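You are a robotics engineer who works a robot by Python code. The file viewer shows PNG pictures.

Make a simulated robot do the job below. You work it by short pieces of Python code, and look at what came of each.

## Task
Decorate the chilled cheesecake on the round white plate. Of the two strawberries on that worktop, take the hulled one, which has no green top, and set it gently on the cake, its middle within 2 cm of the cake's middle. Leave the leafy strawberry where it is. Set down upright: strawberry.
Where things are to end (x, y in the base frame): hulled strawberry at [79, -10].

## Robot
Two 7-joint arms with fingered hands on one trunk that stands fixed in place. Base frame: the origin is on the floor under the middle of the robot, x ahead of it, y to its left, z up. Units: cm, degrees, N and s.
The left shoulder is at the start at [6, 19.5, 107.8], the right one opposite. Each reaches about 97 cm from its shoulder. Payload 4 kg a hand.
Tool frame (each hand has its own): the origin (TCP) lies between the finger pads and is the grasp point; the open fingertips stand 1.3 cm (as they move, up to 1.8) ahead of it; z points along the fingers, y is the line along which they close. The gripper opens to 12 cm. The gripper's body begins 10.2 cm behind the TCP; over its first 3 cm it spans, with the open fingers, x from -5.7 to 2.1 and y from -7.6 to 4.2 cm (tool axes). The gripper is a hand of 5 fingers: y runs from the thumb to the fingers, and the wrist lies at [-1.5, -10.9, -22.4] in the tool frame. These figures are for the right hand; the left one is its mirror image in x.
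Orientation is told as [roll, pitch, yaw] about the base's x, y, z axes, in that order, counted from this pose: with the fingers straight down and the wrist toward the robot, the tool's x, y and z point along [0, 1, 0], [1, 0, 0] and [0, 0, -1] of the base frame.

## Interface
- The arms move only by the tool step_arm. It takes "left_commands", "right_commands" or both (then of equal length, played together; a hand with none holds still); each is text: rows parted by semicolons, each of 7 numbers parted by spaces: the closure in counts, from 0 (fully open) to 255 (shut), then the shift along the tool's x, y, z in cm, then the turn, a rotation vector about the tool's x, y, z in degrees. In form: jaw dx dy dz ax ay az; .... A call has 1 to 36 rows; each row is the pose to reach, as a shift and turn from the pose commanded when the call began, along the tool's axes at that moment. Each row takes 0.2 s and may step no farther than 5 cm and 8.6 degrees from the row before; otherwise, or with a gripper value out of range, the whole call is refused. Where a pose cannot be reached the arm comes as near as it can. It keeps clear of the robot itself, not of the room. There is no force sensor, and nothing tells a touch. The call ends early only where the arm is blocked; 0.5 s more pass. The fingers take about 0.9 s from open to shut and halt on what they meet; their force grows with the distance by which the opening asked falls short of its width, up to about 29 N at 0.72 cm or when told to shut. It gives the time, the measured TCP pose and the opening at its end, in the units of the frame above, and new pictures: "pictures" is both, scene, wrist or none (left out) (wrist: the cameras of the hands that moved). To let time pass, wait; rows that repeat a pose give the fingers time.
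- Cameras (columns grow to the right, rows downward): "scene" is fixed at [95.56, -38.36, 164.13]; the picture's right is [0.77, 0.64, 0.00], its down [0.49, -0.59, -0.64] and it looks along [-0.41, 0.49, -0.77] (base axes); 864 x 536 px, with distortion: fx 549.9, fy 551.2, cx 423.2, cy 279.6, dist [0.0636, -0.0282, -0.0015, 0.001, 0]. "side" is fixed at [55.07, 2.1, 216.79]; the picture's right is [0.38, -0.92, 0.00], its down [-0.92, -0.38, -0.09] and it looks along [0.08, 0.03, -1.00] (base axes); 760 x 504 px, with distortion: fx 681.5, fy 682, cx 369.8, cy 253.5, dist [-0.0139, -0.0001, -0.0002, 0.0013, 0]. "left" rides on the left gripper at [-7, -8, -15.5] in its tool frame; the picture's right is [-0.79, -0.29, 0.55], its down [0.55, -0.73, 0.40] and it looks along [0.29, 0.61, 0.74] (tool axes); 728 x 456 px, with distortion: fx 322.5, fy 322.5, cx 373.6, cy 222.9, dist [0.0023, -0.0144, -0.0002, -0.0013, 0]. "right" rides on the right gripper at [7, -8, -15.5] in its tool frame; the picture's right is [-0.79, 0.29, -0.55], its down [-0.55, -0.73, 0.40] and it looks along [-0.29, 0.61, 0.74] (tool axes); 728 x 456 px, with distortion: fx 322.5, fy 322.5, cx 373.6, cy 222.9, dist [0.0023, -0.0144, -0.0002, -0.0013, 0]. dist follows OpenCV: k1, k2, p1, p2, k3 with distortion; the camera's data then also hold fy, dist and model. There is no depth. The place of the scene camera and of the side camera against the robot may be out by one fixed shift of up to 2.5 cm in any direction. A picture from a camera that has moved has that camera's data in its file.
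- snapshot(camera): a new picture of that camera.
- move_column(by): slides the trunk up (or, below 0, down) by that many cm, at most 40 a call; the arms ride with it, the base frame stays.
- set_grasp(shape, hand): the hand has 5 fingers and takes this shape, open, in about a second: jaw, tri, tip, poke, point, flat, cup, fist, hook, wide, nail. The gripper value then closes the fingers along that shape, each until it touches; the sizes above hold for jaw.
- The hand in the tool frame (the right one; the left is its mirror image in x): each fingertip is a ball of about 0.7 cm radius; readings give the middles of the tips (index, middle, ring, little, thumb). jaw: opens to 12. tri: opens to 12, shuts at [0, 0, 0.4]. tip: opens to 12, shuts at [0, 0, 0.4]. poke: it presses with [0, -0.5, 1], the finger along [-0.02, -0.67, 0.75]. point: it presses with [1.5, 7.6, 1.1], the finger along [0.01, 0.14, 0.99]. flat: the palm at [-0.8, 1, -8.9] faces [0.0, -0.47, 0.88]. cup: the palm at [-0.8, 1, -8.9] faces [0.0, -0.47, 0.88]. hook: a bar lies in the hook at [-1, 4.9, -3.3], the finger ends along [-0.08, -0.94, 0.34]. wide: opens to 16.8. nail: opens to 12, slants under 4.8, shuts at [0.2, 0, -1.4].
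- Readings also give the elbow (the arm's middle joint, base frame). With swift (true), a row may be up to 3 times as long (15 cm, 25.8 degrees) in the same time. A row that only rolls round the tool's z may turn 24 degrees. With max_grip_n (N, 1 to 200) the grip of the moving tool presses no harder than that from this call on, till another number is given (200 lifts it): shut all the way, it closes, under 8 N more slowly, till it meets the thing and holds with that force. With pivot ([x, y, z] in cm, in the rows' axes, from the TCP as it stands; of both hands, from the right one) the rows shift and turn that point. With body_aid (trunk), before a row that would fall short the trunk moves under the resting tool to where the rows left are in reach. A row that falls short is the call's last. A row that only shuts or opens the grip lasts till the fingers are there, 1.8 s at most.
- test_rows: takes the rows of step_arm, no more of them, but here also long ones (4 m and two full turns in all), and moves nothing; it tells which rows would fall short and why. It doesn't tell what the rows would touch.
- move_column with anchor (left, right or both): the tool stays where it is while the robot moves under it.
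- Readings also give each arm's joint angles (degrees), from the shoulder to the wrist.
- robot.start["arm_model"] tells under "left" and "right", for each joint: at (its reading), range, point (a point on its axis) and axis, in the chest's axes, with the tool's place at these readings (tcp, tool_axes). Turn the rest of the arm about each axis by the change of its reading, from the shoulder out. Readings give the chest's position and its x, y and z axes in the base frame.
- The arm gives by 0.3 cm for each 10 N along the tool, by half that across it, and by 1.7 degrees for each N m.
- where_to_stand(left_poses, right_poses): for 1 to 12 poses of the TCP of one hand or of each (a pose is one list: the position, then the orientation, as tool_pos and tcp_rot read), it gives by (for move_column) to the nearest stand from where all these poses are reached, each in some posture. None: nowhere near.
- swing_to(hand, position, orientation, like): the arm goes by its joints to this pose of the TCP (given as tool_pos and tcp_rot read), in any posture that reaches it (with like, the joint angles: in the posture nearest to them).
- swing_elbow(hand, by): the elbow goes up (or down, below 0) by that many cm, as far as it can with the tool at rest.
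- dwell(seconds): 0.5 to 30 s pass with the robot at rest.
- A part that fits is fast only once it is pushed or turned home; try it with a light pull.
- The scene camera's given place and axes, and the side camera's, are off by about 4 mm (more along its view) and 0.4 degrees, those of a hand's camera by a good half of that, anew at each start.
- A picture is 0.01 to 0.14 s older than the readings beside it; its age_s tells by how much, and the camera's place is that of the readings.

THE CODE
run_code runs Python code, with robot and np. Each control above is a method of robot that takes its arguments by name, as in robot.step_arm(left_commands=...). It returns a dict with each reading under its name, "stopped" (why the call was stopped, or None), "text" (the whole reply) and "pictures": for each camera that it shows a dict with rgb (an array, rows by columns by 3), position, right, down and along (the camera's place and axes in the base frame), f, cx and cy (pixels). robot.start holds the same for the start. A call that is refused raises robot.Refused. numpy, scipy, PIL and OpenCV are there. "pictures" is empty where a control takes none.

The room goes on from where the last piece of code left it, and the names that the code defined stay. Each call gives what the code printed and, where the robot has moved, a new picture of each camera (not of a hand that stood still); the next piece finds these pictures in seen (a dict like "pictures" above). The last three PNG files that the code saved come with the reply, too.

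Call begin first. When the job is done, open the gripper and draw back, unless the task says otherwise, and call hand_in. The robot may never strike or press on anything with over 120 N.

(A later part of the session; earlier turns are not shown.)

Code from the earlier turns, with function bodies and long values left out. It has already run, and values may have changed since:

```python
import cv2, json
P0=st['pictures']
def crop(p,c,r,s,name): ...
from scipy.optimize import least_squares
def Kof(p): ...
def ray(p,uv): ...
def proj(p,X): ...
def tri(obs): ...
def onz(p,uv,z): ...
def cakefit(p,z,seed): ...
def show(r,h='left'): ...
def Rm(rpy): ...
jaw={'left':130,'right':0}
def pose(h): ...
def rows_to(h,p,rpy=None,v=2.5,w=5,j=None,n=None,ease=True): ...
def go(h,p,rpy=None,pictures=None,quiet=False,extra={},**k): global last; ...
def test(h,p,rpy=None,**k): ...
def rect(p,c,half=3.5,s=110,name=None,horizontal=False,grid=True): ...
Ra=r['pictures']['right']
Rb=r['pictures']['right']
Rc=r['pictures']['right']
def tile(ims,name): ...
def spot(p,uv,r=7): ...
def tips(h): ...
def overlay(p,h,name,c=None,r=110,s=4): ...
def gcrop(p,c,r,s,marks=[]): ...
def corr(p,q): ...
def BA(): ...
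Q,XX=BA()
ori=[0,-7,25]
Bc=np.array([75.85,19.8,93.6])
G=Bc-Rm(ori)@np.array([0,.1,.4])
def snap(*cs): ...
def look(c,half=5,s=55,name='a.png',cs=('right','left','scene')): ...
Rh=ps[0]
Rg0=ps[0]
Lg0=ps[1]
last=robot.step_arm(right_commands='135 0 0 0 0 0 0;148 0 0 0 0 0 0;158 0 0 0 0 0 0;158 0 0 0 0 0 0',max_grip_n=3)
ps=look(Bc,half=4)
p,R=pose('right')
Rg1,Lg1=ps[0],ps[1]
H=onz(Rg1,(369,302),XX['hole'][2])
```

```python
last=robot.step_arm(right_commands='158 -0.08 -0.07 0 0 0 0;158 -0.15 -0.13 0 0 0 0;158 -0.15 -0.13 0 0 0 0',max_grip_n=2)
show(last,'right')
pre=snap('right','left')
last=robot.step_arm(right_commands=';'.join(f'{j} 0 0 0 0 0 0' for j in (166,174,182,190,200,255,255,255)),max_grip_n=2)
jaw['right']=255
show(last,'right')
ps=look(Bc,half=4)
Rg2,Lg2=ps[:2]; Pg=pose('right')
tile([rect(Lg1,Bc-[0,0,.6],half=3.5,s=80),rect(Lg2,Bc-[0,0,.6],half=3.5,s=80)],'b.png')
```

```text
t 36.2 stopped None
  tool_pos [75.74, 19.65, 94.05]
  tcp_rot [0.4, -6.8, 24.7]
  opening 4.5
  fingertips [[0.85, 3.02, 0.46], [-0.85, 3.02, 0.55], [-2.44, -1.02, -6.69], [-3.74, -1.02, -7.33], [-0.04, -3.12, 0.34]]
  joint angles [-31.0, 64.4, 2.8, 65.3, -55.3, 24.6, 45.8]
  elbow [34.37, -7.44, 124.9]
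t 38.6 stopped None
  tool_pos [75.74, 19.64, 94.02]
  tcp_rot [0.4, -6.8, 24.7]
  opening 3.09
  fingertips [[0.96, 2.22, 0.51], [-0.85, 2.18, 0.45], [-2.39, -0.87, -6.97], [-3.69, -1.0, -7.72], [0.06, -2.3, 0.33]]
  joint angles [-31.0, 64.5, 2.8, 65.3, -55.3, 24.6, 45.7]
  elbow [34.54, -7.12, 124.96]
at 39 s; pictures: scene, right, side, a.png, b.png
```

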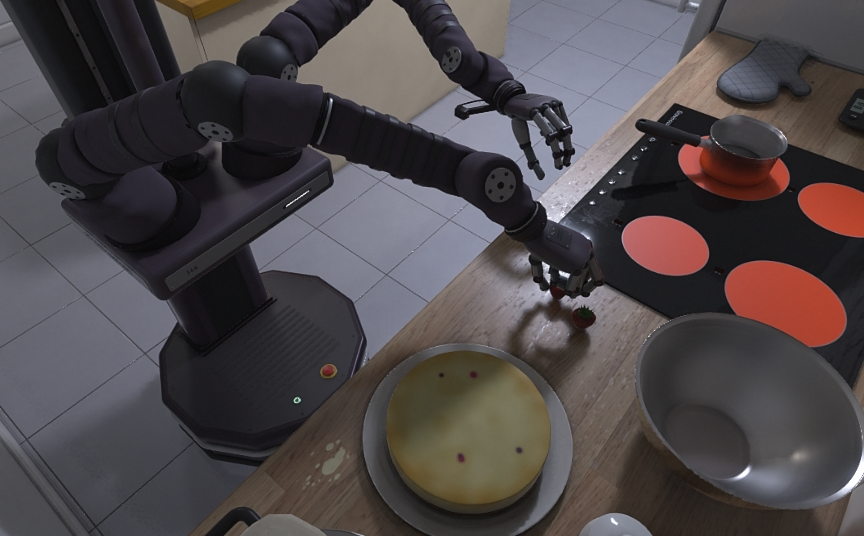

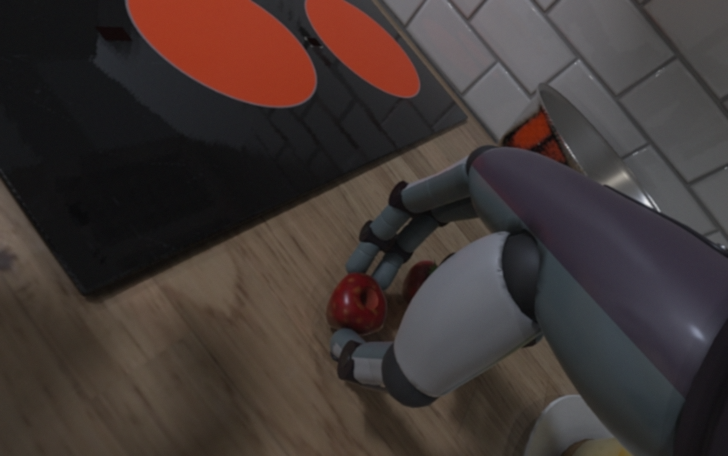

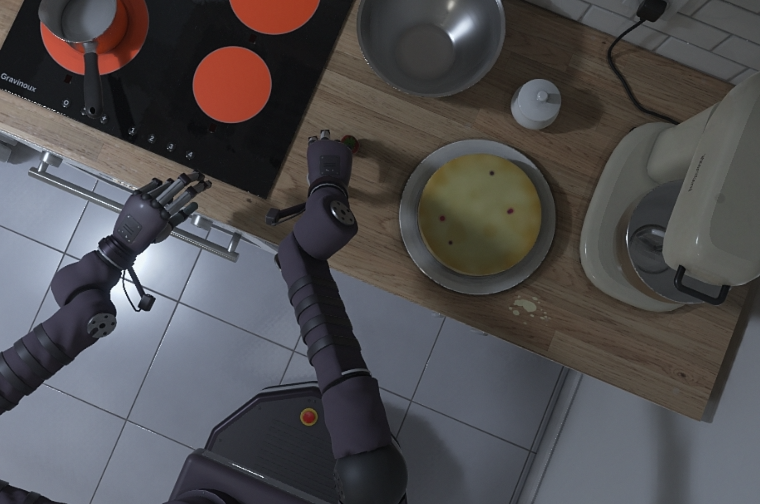

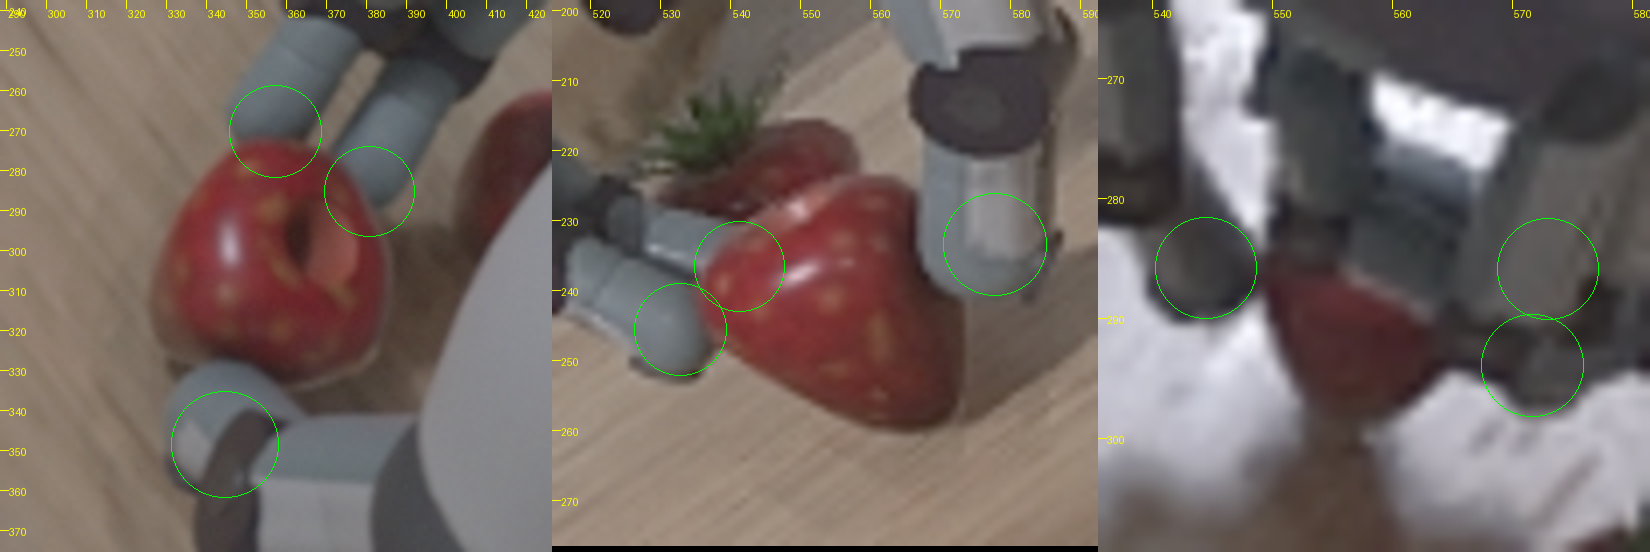

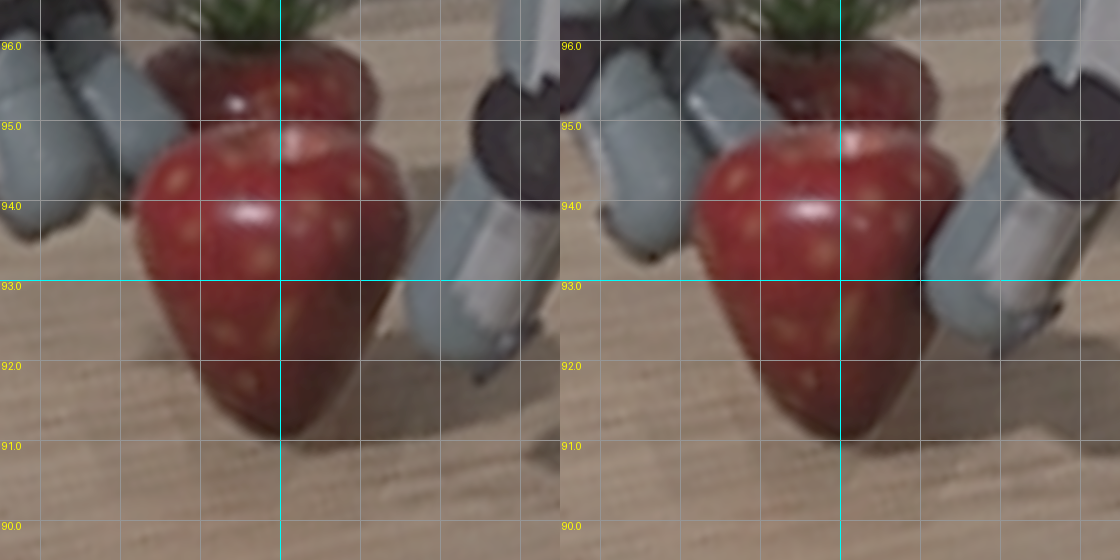

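```python
def rel(h,d,n=4,j=None,hold=0,ease=True,**k):
    "shift in base frame, relative to the commanded pose"
    global last
    p,R=pose(h); dt=R.T@np.array(d,float); j=jaw[h] if j is None else j
    rows=[]
    for i in list(range(1,n+1))+[n]*hold:
        s=i/n
        if ease:s=s*s*(3-2*s)
        rows.append(f'{j} '+' '.join(f'{x:.3f}' for x in dt*s)+' 0 0 0')
    last=robot.step_arm(**{h+'_commands':';'.join(rows)},**k)
    print(h,last['stopped'],last[h+'_tool_pos'],last[h+'_tcp_rot'],last[h+'_opening'])
rel('right',[0,0,2.5],n=8)
ps=snap('right','left');Rg3,Lg3=ps
tile([gcrop(q,(357,303),45,5) for q in (pre[0],Rg2,Rg3)],'a.png')
tile([rect(Lg2,Bc-[0,0,.6],half=3.5,s=80),rect(Lg3,Bc+[0,0,1.9],half=3.5,s=80)],'b.png')
```

```text
right None [75.77, 19.61, 96.54] [0.4, -6.8, 24.7] 3.09
at 40 s; pictures: scene, right, side, a.png, b.png
```

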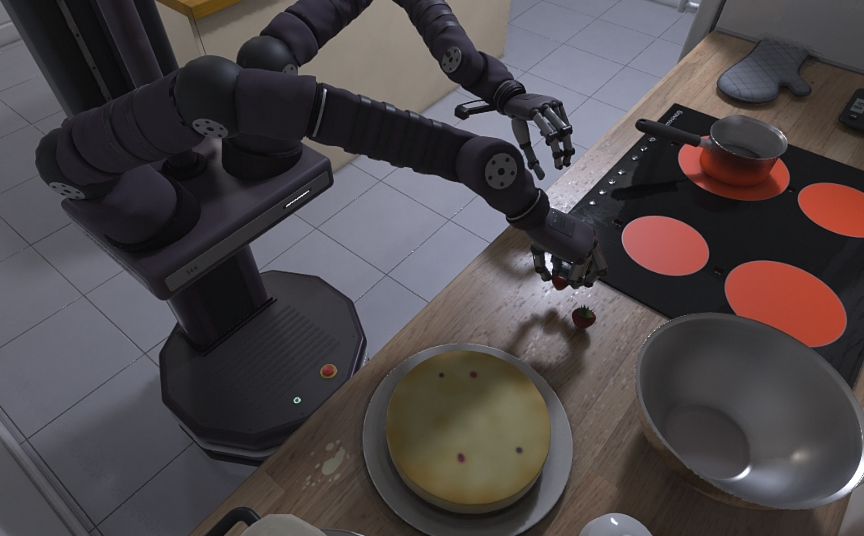

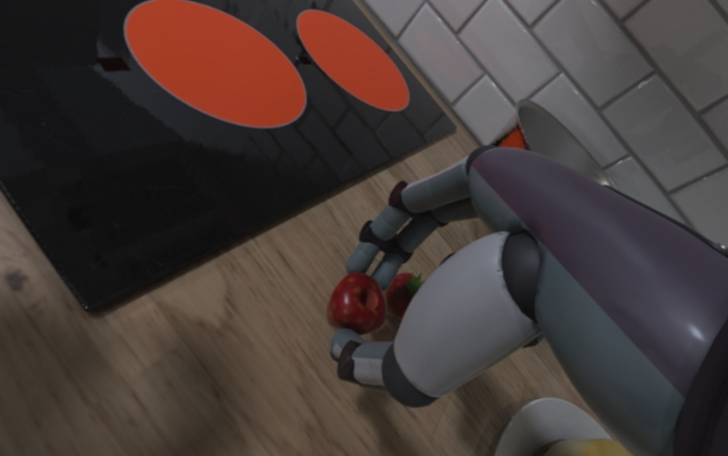

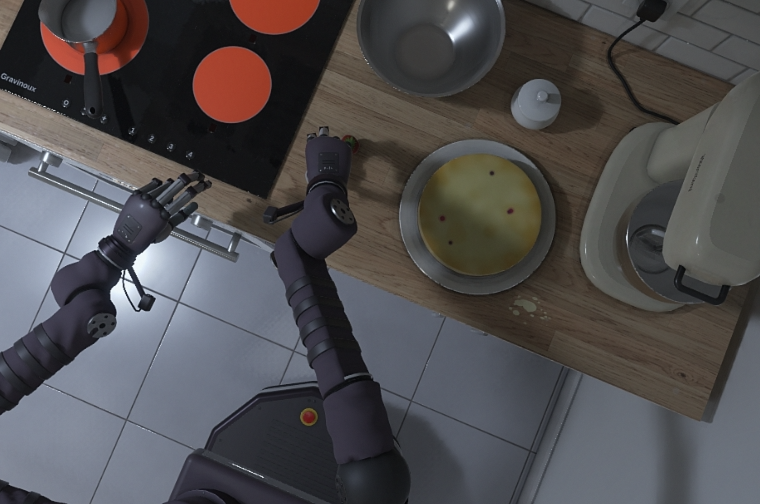

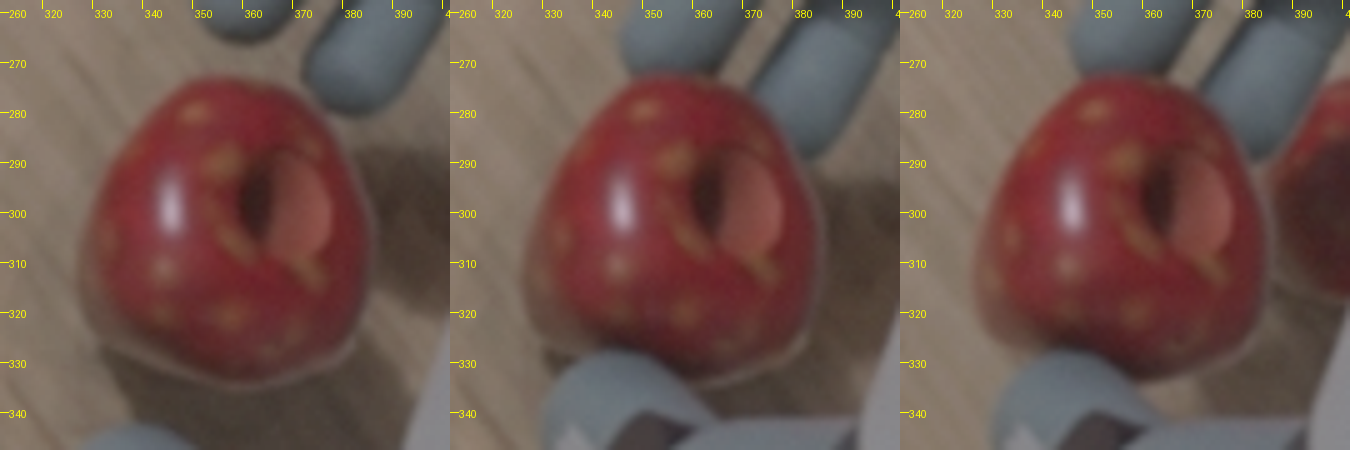

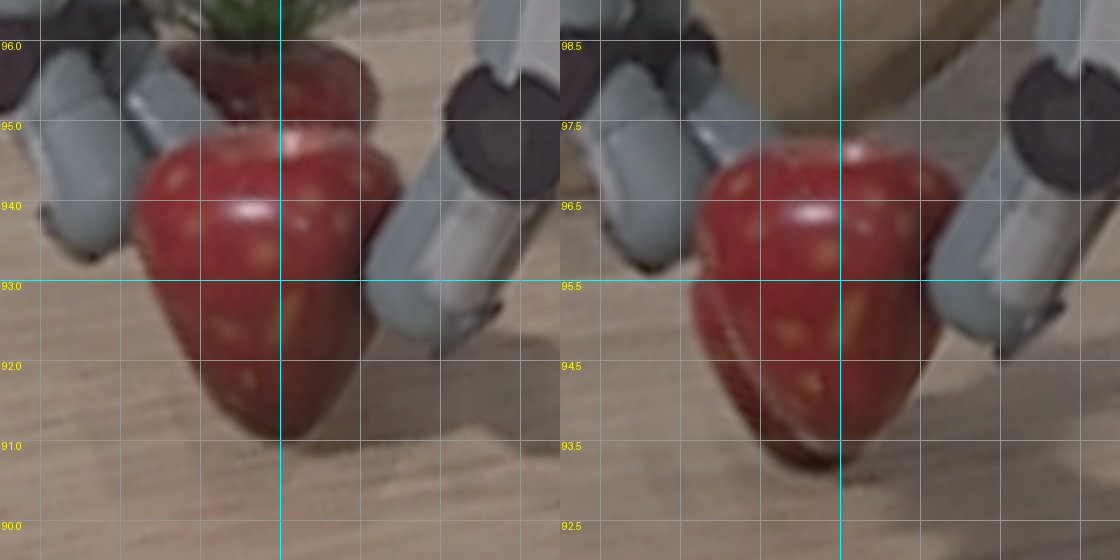

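```python
def ortho(p,c,half,s=12):
    N=int(2*half*s); g=(np.arange(N)-N/2+.5)/s
    U,V=np.meshgrid(g,g); X=np.stack([c[0]-V,c[1]-U,np.full_like(U,c[2])],-1)
    uv=proj(p,X.reshape(-1,3)).reshape(N,N,2).astype(np.float32)
    return cv2.remap(p['rgb'],uv[...,0],uv[...,1],cv2.INTER_CUBIC)
def rimfit(p,z,c=(79,-9.8)):
    s=12;im=ortho(p,[*c,z],14,s).astype(float); f=(im[...,0]+im[...,1])/2-im[...,2]
    f=f/(im.mean(2)+1); N=f.shape[0];pts=[]
    from scipy.ndimage import map_coordinates,gaussian_filter1d
    for a in np.radians(np.arange(0,360,4)):
        rr=np.arange(9.5,12.5,.02); v=map_coordinates(f,[N/2-.5-rr*np.cos(a)*s,N/2-.5-rr*np.sin(a)*s],order=1)
        k=np.argmin(gaussian_filter1d(v,4,order=1)); pts.append(np.array(c)+rr[k]*np.array([np.cos(a),np.sin(a)]))
    X=np.array(pts);r=least_squares(lambda q:np.linalg.norm(X-q[:2],axis=1)-q[2],[*c,11],loss='soft_l1',f_scale=.1);return r.x.round(2),np.std(r.fun).round(2)
print('cake',rimfit(corr(P0['side'],Q['side']),96.2))
def sweep(pa,pb,xy,half,zs):
    out=[]
    for z in zs:
        a,b=[ortho(p,[*xy,z],half).astype(np.float32).mean(2) for p in (pa,pb)]
        a,b=[cv2.GaussianBlur(q,(0,0),1)-cv2.GaussianBlur(q,(0,0),7) for q in (a,b)]
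        out.append((a*b).sum()/np.sqrt((a*a).sum()*(b*b).sum()))
    k=np.argmax(out);return round(zs[k],2),round(float(out[k]),2)
cR=lambda p:corr(p,Q['right'])
zs=np.arange(89.8,91.8,.05)
for nm,(a,b) in {'a-c':(cR(Ra),cR(Rc)),'b-h':(cR(Rb),Rh),'c-g':(cR(Rc),Rg0),'c-h':(cR(Rc),Rh),'b-c':(cR(Rb),cR(Rc))}.items():
    print(nm,[sweep(a,b,xy,2.2,zs) for xy in ((69.5,23.5),(66,22),(74,24.7))])
rel('right',[-1.5,-2,7],n=10)
r=go('right',[79-.15,-9.8,103.5],ori,v=2)
```

```text
cake (array([78.8 , -9.85, 11.08]), np.float64(0.17))
a-c [(np.float64(91.7), 0.23), (np.float64(91.35), 0.02), (np.float64(91.4), 0.54)]
b-h [(np.float64(90.8), 0.77), (np.float64(91.75), 0.18), (np.float64(91.15), 0.52)]
c-g [(np.float64(90.9), 0.96), (np.float64(91.1), 0.35), (np.float64(90.75), 0.84)]
c-h [(np.float64(90.5), 0.93), (np.float64(90.4), 0.33), (np.float64(90.25), 0.84)]
b-c [(np.float64(91.1), 0.99), (np.float64(90.65), 0.5), (np.float64(91.2), 0.95)]
right None [74.35, 17.62, 103.57] [0.4, -6.8, 24.7] 3.09
right None [78.85, -9.83, 103.45] [-0.1, -7.0, 24.9] 3.09 [0.4, 42.1, 21.3, 75.5, -41.0, 30.2, 8.4] elbow [32.22, -26.16, 130.81] chest [0.32, 0.1, 107.81]
at 47 s; pictures: scene, right, side
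```

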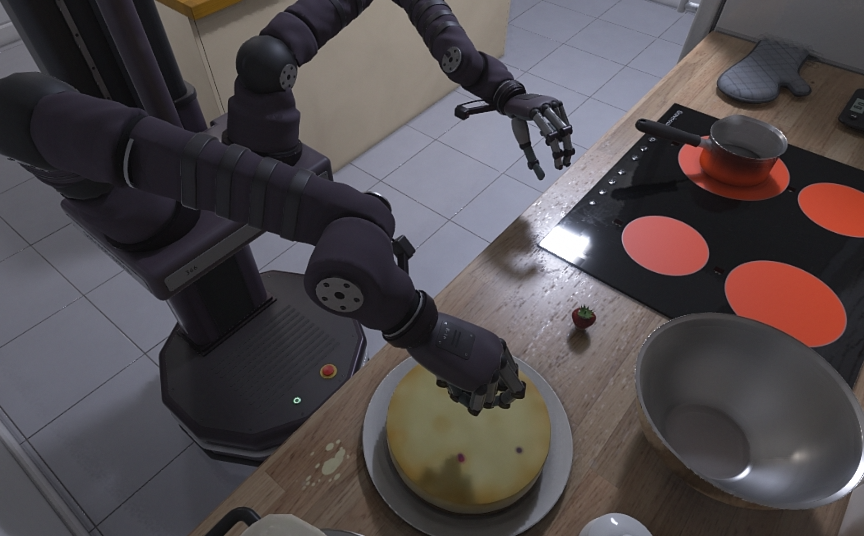

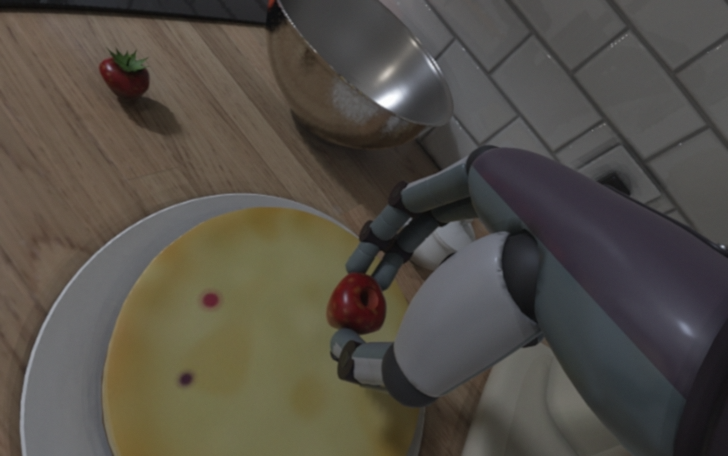

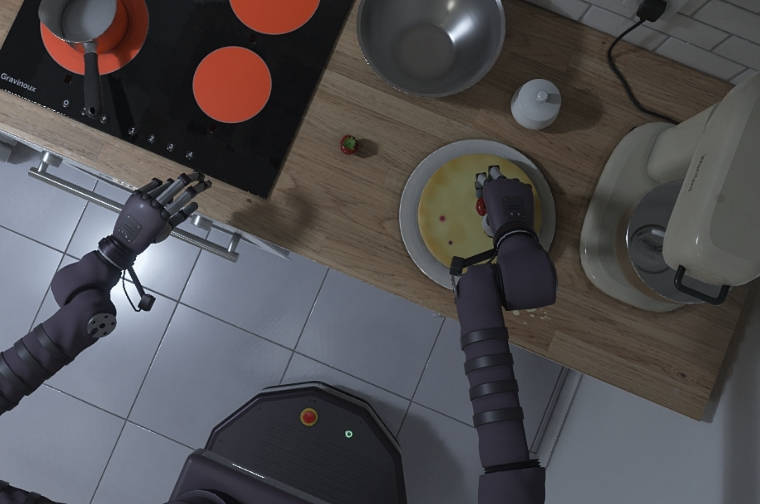

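```python
Rp0=corr(seen['right'],Q['right'])
test('left',[71,6,102],[0,-57,-45])
r=go('left',[71,6,102],[0,-57,-45],v=2)
ps=snap('right','left');Rp1,Lp1=ps
p,R=pose('right')
Bt=Pg[1].T@(np.array([75.95,19.8,90.85])-Pg[0]);print('tip in tool',Bt)
tipw=p+R@Bt;print(tipw)
rect(Lp1,[tipw[0],tipw[1],99.3],half=5,s=80,name='a.png')
for k in 'ABCD':print(k,proj(Lp1,XX[k]),proj(Rp1,XX[k]))
```

```text
every row is in reach
left fingertips at the last pose, as now bent (base frame): [[72.0, 3.6, 104.6], [73.3, 4.9, 104.6], [68.4, 11.9, 104.6], [68.9, 13.3, 104.9], [69.8, 7.1, 98.5]]
left None [70.9, 5.86, 101.91] [0.0, -57.1, -45.1] 5.72 [55.6, 63.8, 74.9, 114.3, -43.5, -14.8, -39.4] elbow [27.14, 47.48, 113.13] chest [0.24, 0.1, 107.71]
tip in tool [ 0.03541993 -0.11950754  3.17853164]
[ 79.061196    -9.71974871 100.2805398 ]
A [489.76320528 299.85107962] [209.44008682 299.78859734]
B [543.23786919 272.15057578] [184.62563237 378.68586385]
C [511.14023505 254.68342089] [366.34772879 367.9380342 ]
D [453.51005773 288.58328109] [358.77993026 275.27269746]
at 53 s; pictures: scene, left, side, a.png
```

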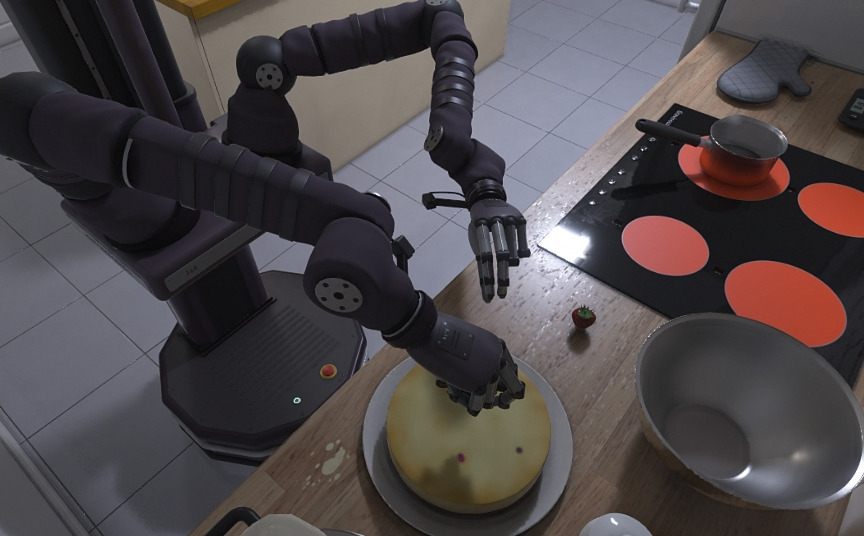

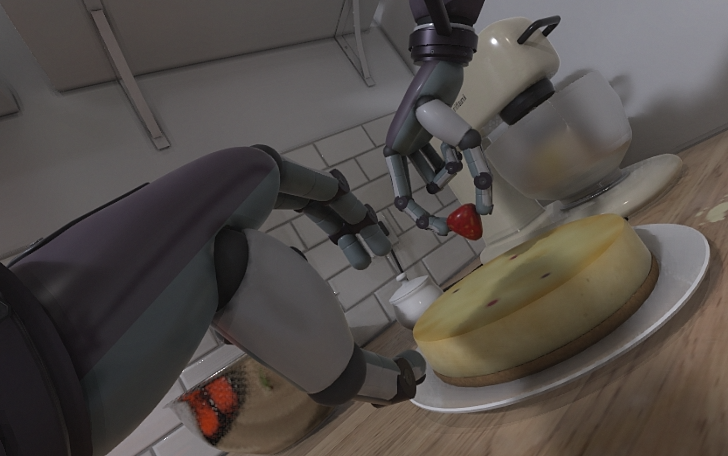

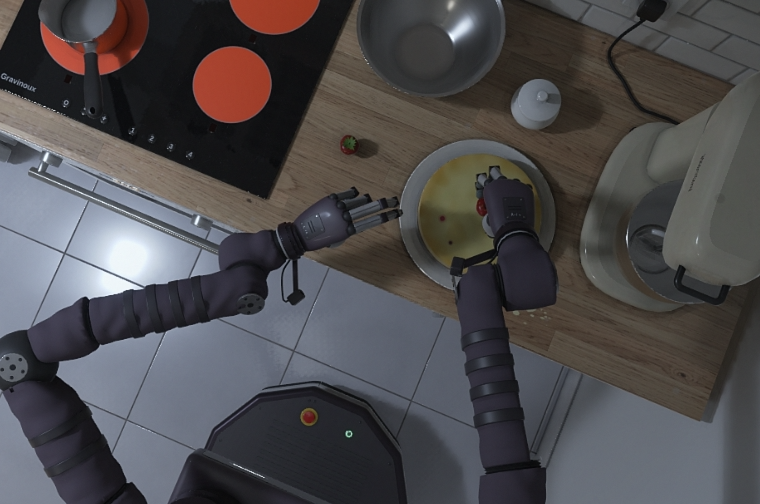

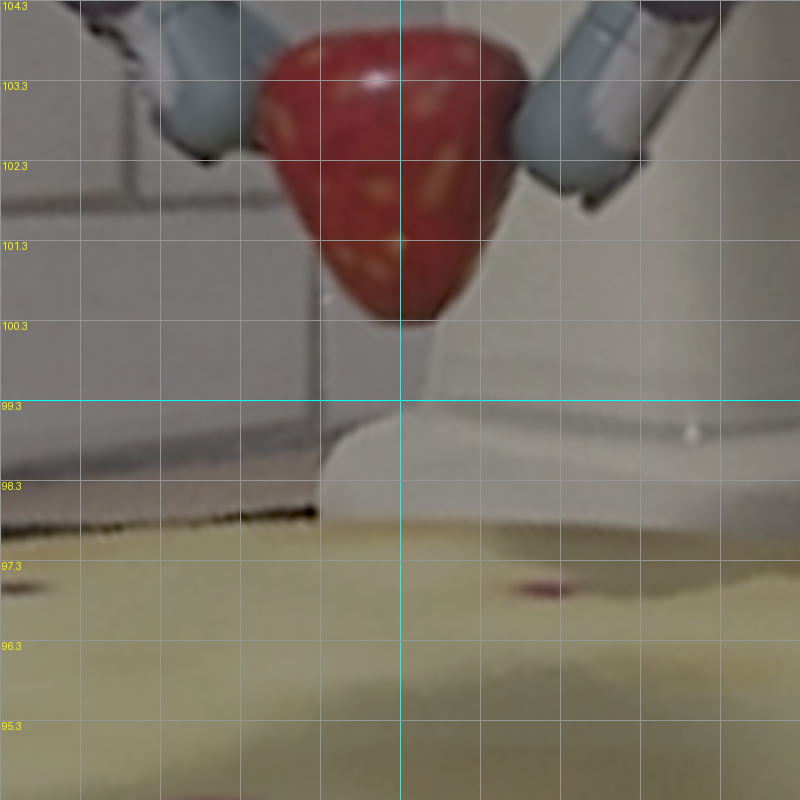

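```python
def cakez(L):
    zs=[]
    for k in 'ABCD':
        uv=proj(L,XX[k]); u,v=np.round(uv).astype(int); r=7
        im=L['rgb'][v-r:v+r+1,u-r:u+r+1].astype(float); g=im[...,1]/(im[...,0]+im[...,2]+1) if k in 'AC' else im[...,1]
        w=np.clip(np.median(g)-g-0.5*(np.median(g)-g.min()),0,None); yy,xx=np.mgrid[-r:r+1,-r:r+1]
        q=(u+(w*xx).sum()/w.sum(),v+(w*yy).sum()/w.sum())
        o,d=ray(L,q); t=((XX[k][:2]-o[:2])@d[:2])/(d[:2]@d[:2]); X=o+t*d; zs.append(X[2]); print(k,np.round(q,1),uv.round(1),(X-XX[k]).round(2),X[2].round(2))
    return np.mean(zs)
print(cakez(Lp1))
rel('right',[-0.1,-0.1,-3.35],n=10)
Rp2,Lp2=snap('right','left')
p,R=pose('right');tipw=p+R@Bt;print(tipw)
rect(Lp2,[tipw[0],tipw[1],98.3],half=4,s=100,name='a.png')
tile([gcrop(q,(357,303),45,5) for q in (Rg3,Rp1,Rp2)],'b.png')
```

```text
A [492.  302.6] [489.8 299.9] [-0.02 -0.02 -0.27] 95.97
B [545.2 275.2] [543.2 272.2] [ 0.01  0.01 -0.26] 95.97
C [513.5 256.8] [511.1 254.7] [-0.06 -0.06 -0.33] 95.96
D [450.8 285.7] [453.5 288.6] [0.04 0.07 0.45] 96.74
96.15810594974934
right None [78.93, -10.01, 100.03] [-0.1, -6.9, 24.9] 3.09
[79.15617809 -9.87207795 96.86007556]
at 56 s; pictures: scene, right, side, a.png, b.png
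```

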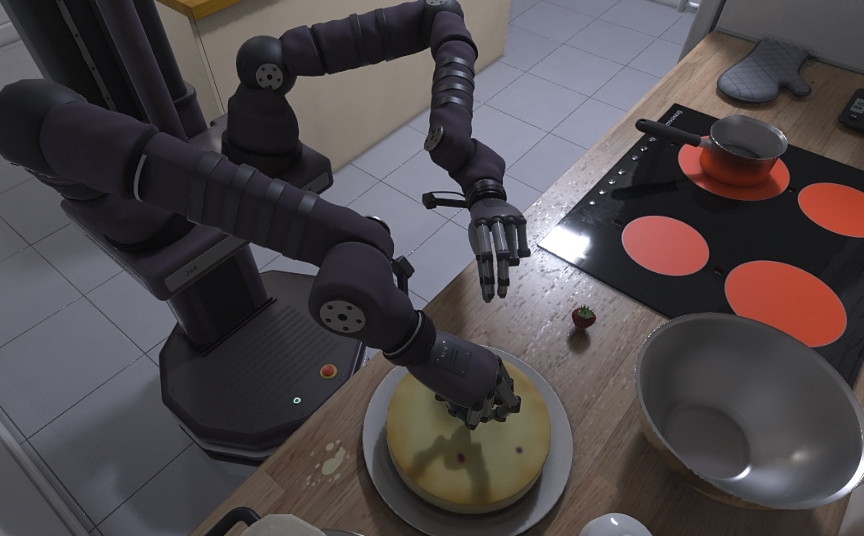

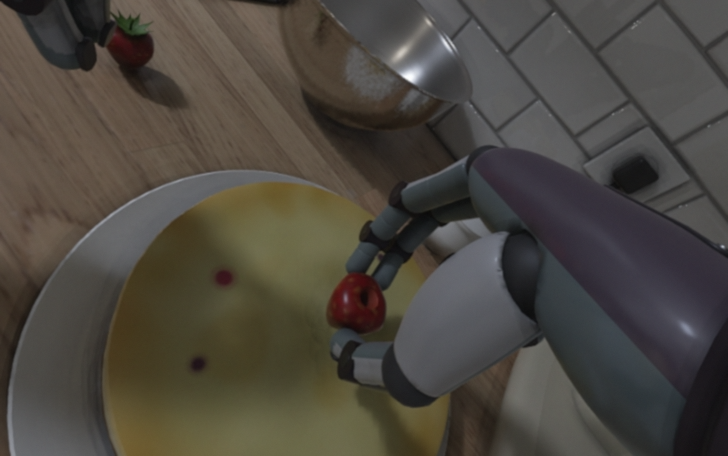

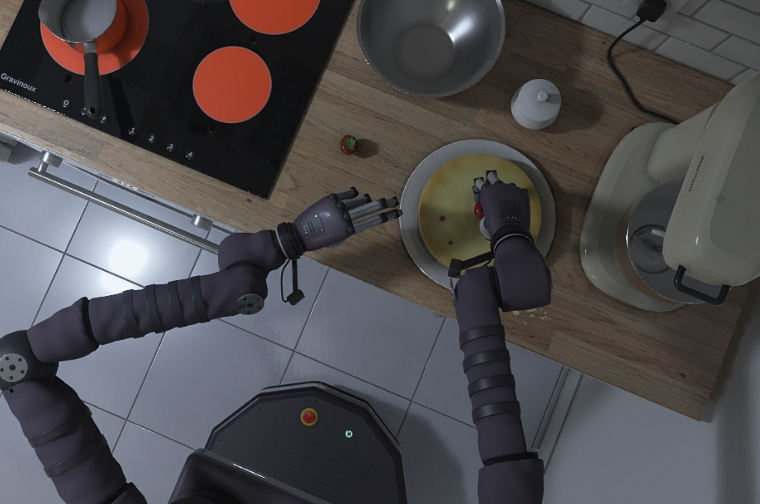

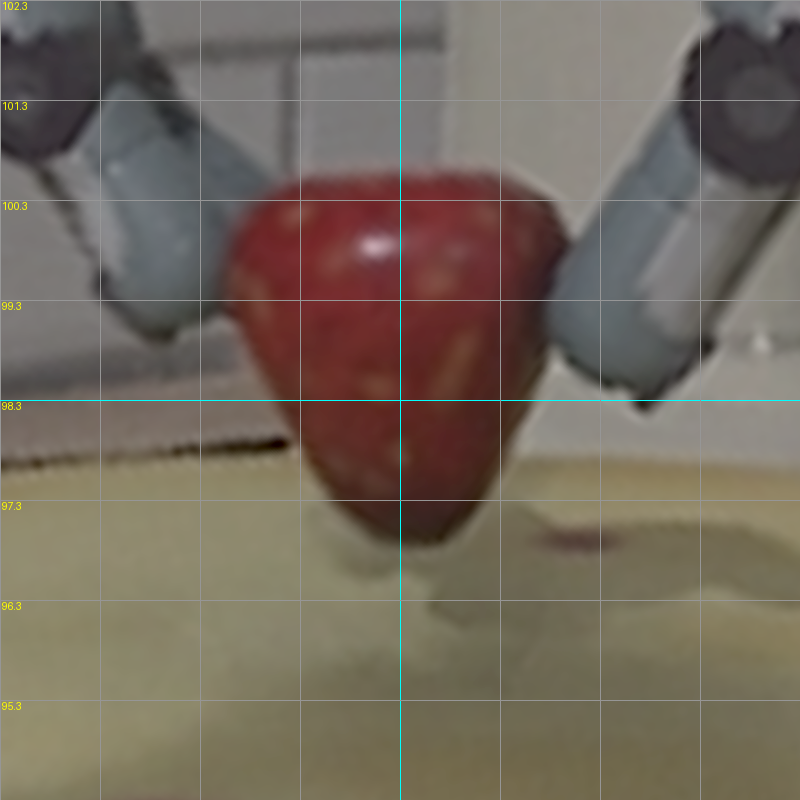

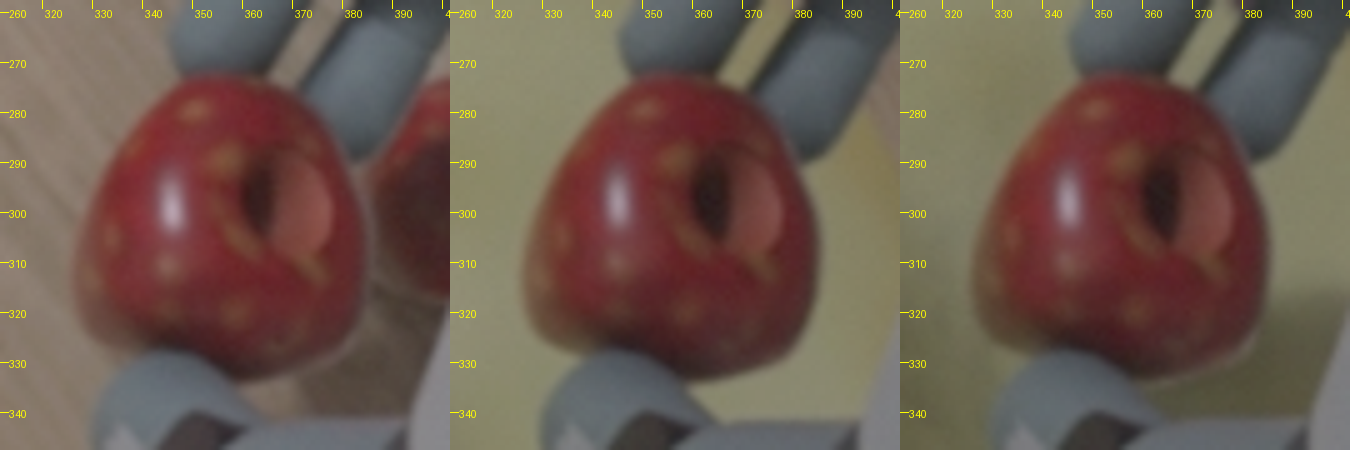

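```python
tip0=tipw.copy()
def rimg(L): return np.array(rect(dict(Lp2,rgb=L['rgb']),[tip0[0],tip0[1],98.3],half=4,s=50,grid=False)).astype(np.float32)
ref=rimg(Lp2)
def track(im,box,ch):
    x0,y0,x1,y1=box; f=lambda a:cv2.GaussianBlur(ch(a),(0,0),1.5).astype(np.float32)
    m=cv2.matchTemplate(f(im),f(ref)[y0:y1,x0:x1],cv2.TM_CCOEFF_NORMED); _,s,_,(x,y)=cv2.minMaxLoc(m)
    sub=lambda a,b,c:0.5*(a-c)/(a-2*b+c)
    return round((x+sub(*m[y,x-1:x+2])-x0)/50,3),round(-(y+sub(*m[y-1:y+2,x])-y0)/50,3)
red=lambda a:np.clip(a[...,0]-a[...,1]-12,0,40); gray=lambda a:a.mean(2)
def inhand(Rr):
    f=lambda p:cv2.GaussianBlur(red(p['rgb'].astype(np.float32))+.3*p['rgb'][...,0].astype(np.float32),(0,0),.8).astype(np.float32)
    m=cv2.matchTemplate(f(Rr)[272:338,326:392],f(Rp2)[282:325,338:380],cv2.TM_CCOEFF_NORMED); _,s,_,(x,y)=cv2.minMaxLoc(m)
    sub=lambda a,b,c:0.5*(a-c)/(a-2*b+c)
    return round(x+sub(*m[y,x-1:x+2])-12,2),round(y+sub(*m[y-1:y+2,x])-10,2)
tot=0;hist=[]
def stepdown(d):
    global tot
    rel('right',[0,0,-d],n=3,hold=1);tot+=d
    Rr,Ll=snap('right','left');im=rimg(Ll);hist.append((tot,Rr,Ll))
    print(' cmd',round(-tot,2),'berry',track(im,(105,75,295,285),red),'thumb',track(im,(300,20,395,170),gray),'in hand px',inhand(Rr))
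for d in (.3,.15,.12): stepdown(d)
tile([rect(h[2],[tip0[0],tip0[1],97.3],half=2.5,s=100) for h in hist[-3:]],'a.png')
```

```text
right None [78.82, -9.91, 99.86] [-0.1, -7.0, 24.9] 3.09
 cmd -0.3 berry (np.float32(0.027), np.float32(-0.281)) thumb (np.float32(0.037), np.float32(-0.305)) in hand px (np.float32(-0.01), np.float32(0.0))
right None [78.84, -9.92, 99.63] [-0.1, -7.0, 24.9] 3.09
 cmd -0.45 berry (np.float32(-0.008), np.float32(-0.384)) thumb (np.float32(0.009), np.float32(-0.428)) in hand px (np.float32(0.03), np.float32(-0.01))
right None [78.89, -9.92, 99.52] [-0.1, -6.9, 24.9] 3.09
 cmd -0.57 berry (np.float32(-0.013), np.float32(-0.507)) thumb (np.float32(-0.012), np.float32(-0.56)) in hand px (np.float32(0.04), np.float32(0.0))
at 58 s; pictures: scene, right, side, a.png
```

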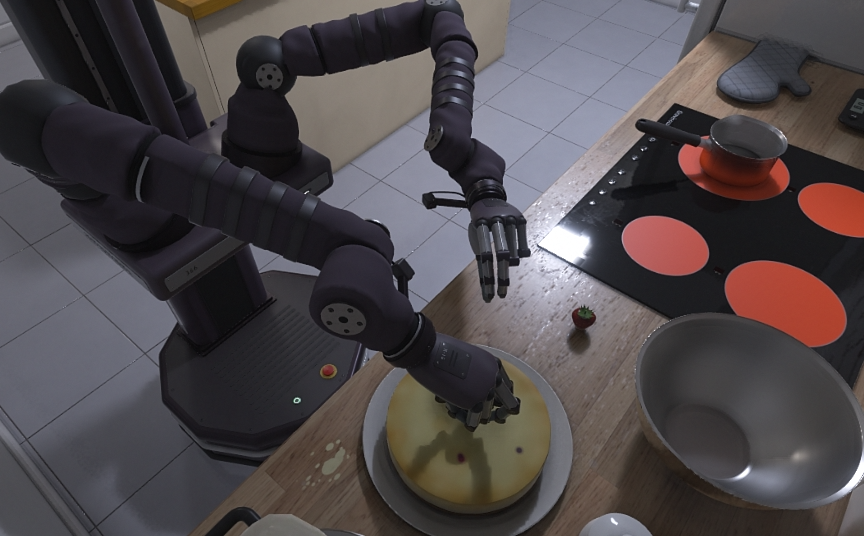

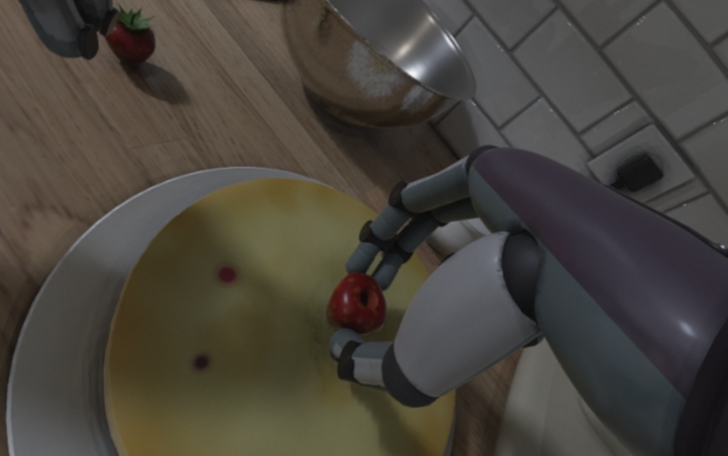

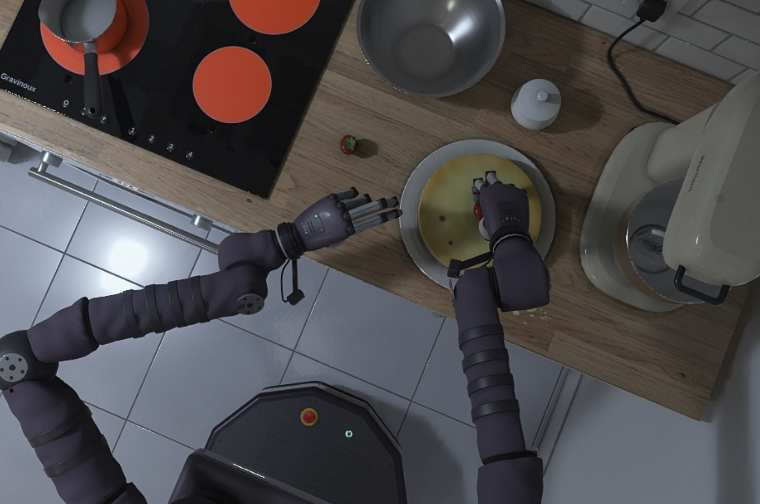

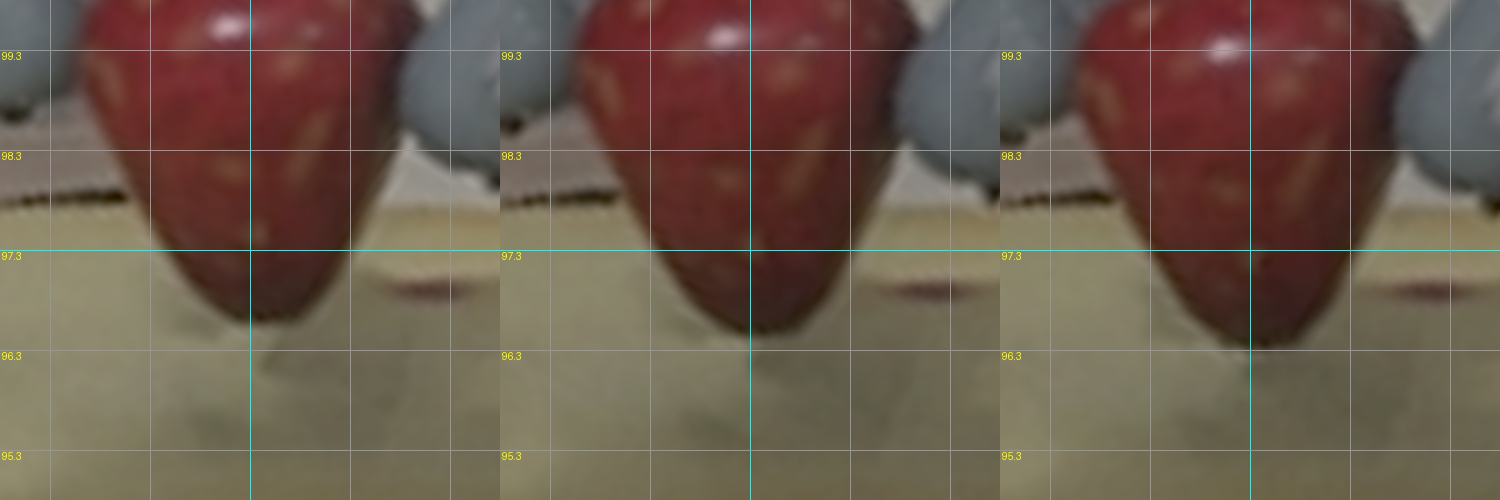

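```python
for d in (.1,.1): stepdown(d)
tile([rect(h[2],[tip0[0],tip0[1],97.3],half=2.5,s=100) for h in hist[-3:]],'a.png')
```

```text
right None [78.69, -9.9, 99.54] [-0.1, -7.0, 24.9] 3.09
 cmd -0.67 berry (np.float32(0.055), np.float32(-0.588)) thumb (np.float32(0.055), np.float32(-0.64)) in hand px (np.float32(0.02), np.float32(0.04))
right None [78.91, -9.92, 99.37] [-0.1, -6.9, 24.9] 3.09
 cmd -0.77 berry (np.float32(-0.004), np.float32(-0.707)) thumb (np.float32(-0.001), np.float32(-0.765)) in hand px (np.float32(0.01), np.float32(0.01))
at 60 s; pictures: scene, side, a.png
```

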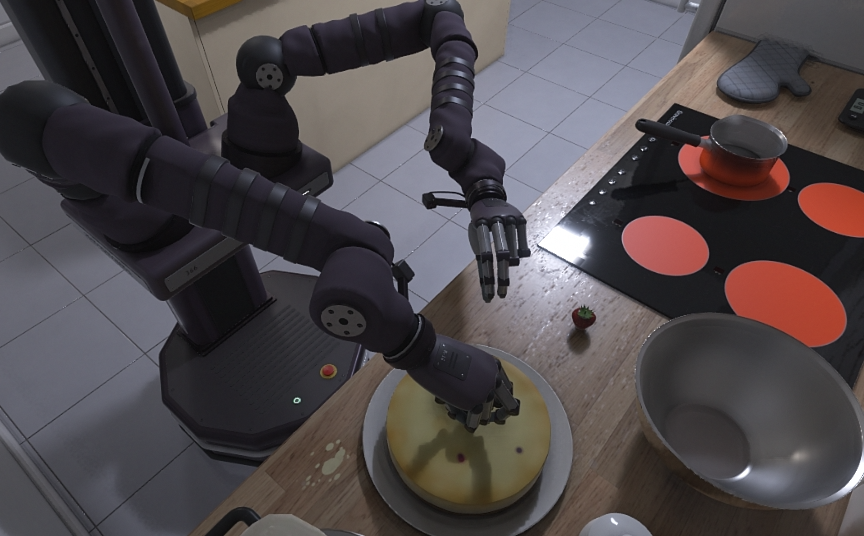

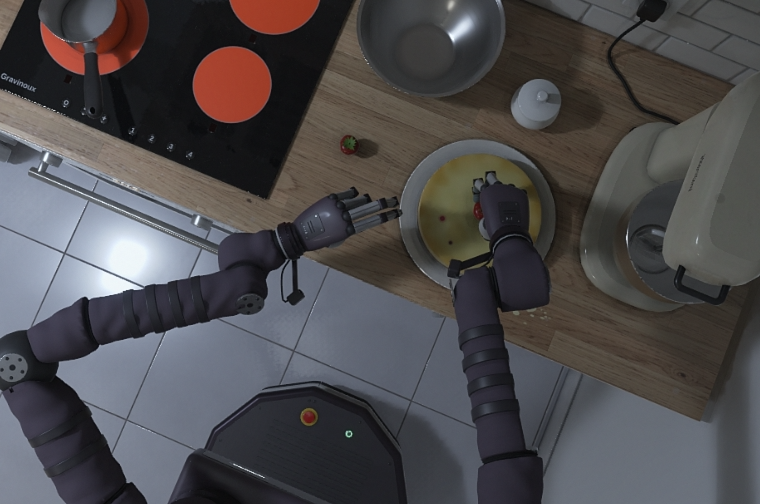

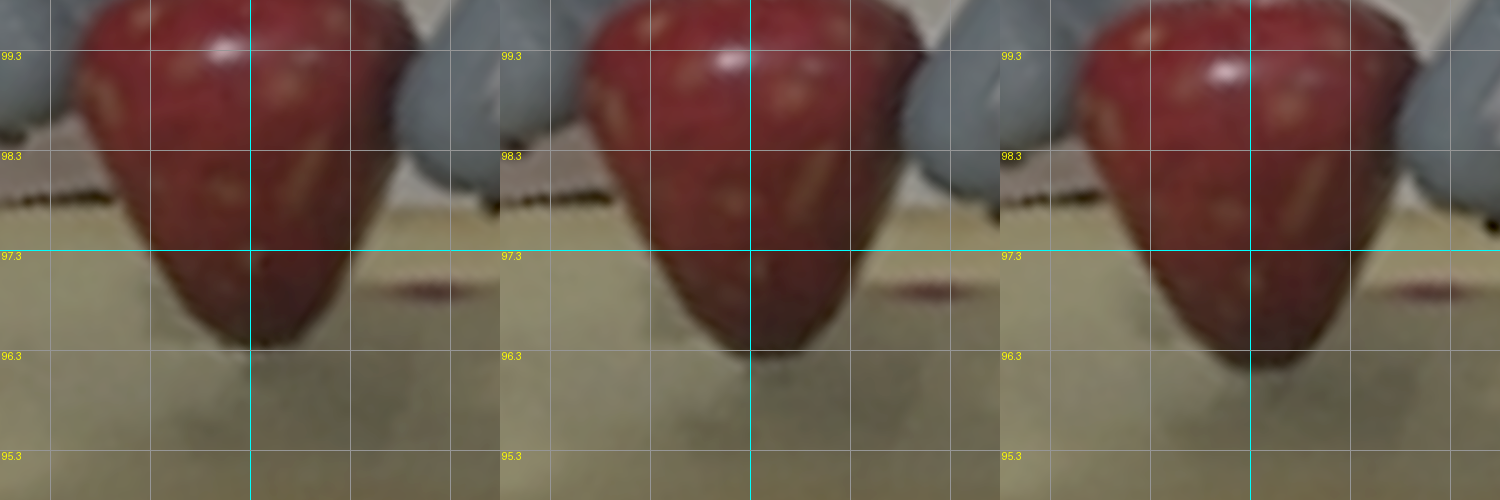

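```python
for d in (.1,): stepdown(d)
tile([rect(h[2],[tip0[0],tip0[1],97.3],half=2.5,s=100) for h in hist[-3:]],'a.png')
```

```text
right None [78.92, -9.93, 99.37] [-0.1, -7.0, 24.9] 3.09
 cmd -0.87 berry (np.float32(-0.002), np.float32(-0.718)) thumb (np.float32(-0.009), np.float32(-0.771)) in hand px (np.float32(0.02), np.float32(-0.02))
at 61 s; pictures: scene, side, a.png
```

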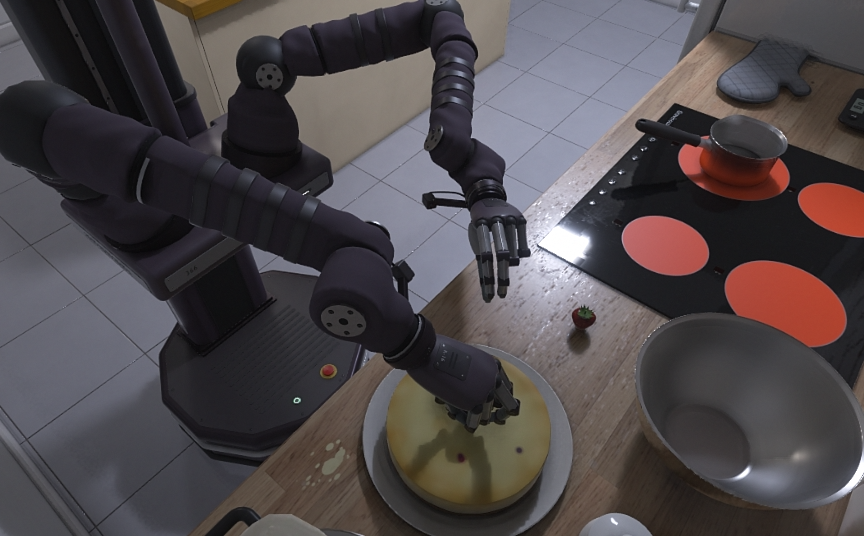

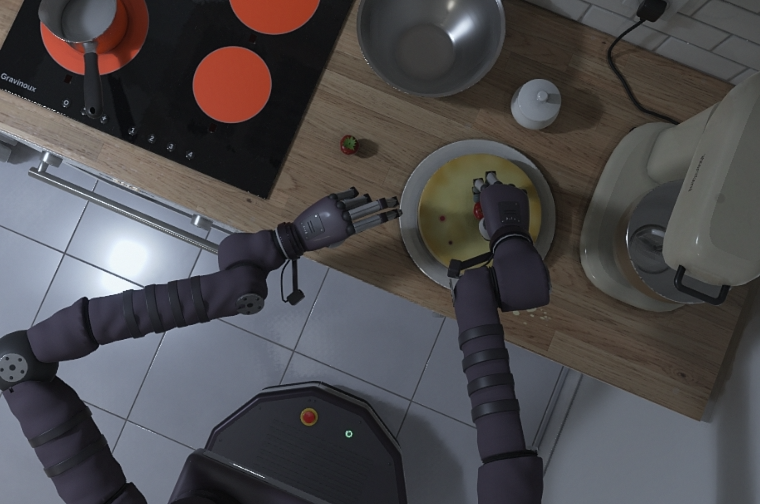

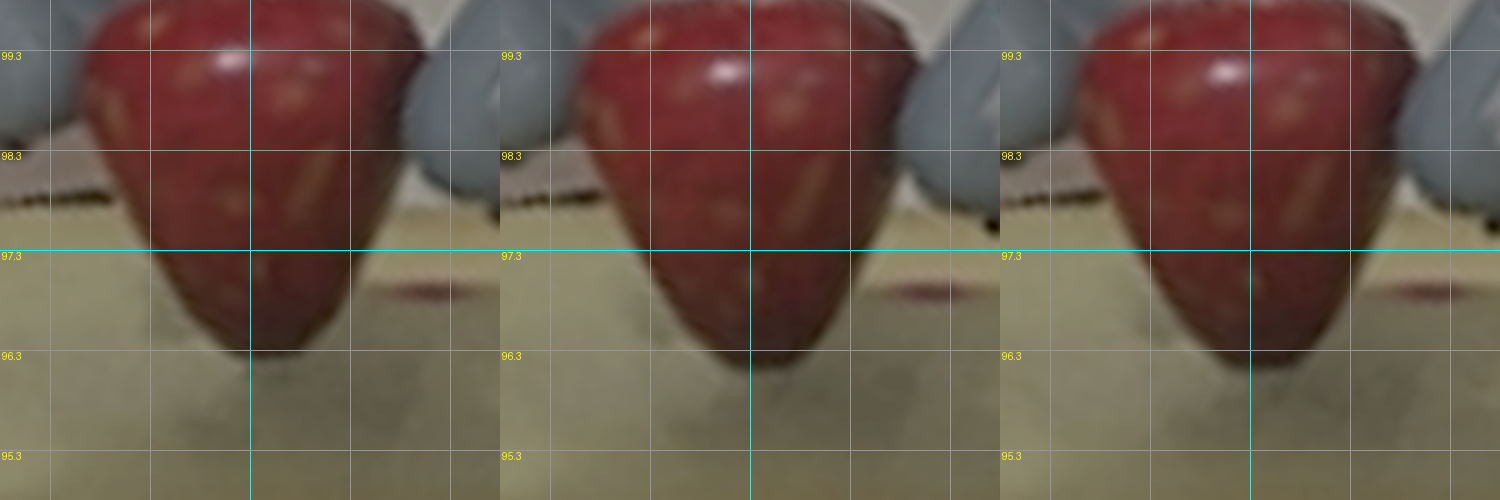

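```python
stepdown(-.05)
last=robot.step_arm(right_commands=';'.join(f'{j} 0 0 0 0 0 0' for j in (192,188,185,182,179,176,173,170,170,170)))
jaw['right']=170
show(last,'right')
last=robot.dwell(seconds=1.5)
Rr,Ll=snap('right','left');im=rimg(Ll)
print('berry',track(im,(105,75,295,285),red),'in hand',inhand(Rr))
tile([rect(q,[tip0[0],tip0[1],98.3],half=3.5,s=90) for q in (hist[-1][2],Ll)],'a.png')
tile([gcrop(q,(357,303),55,5) for q in (hist[-1][1],Rr)],'b.png')
```

```text
right None [78.81, -9.99, 99.38] [-0.1, -7.0, 24.9] 3.09
 cmd -0.82 berry (np.float32(0.062), np.float32(-0.728)) thumb (np.float32(0.074), np.float32(-0.784)) in hand px (np.float32(0.03), np.float32(-0.0))
t 64.1 stopped None
  tool_pos [78.81, -9.99, 99.39]
  tcp_rot [-0.1, -7.0, 24.9]
  opening 3.96
  fingertips [[0.97, 2.77, 0.54], [-0.86, 2.66, 0.54], [-2.39, -1.0, -6.58], [-3.69, -1.06, -7.37], [0.04, -2.7, 0.32]]
  joint angles [0.0, 43.2, 17.7, 79.4, -42.1, 24.2, 10.3]
  elbow [32.63, -26.18, 130.27]
berry (np.float32(0.218), np.float32(-0.955)) in hand (np.float32(-8.18), np.float32(4.38))
at 66 s; pictures: scene, right, side, a.png, b.png
```

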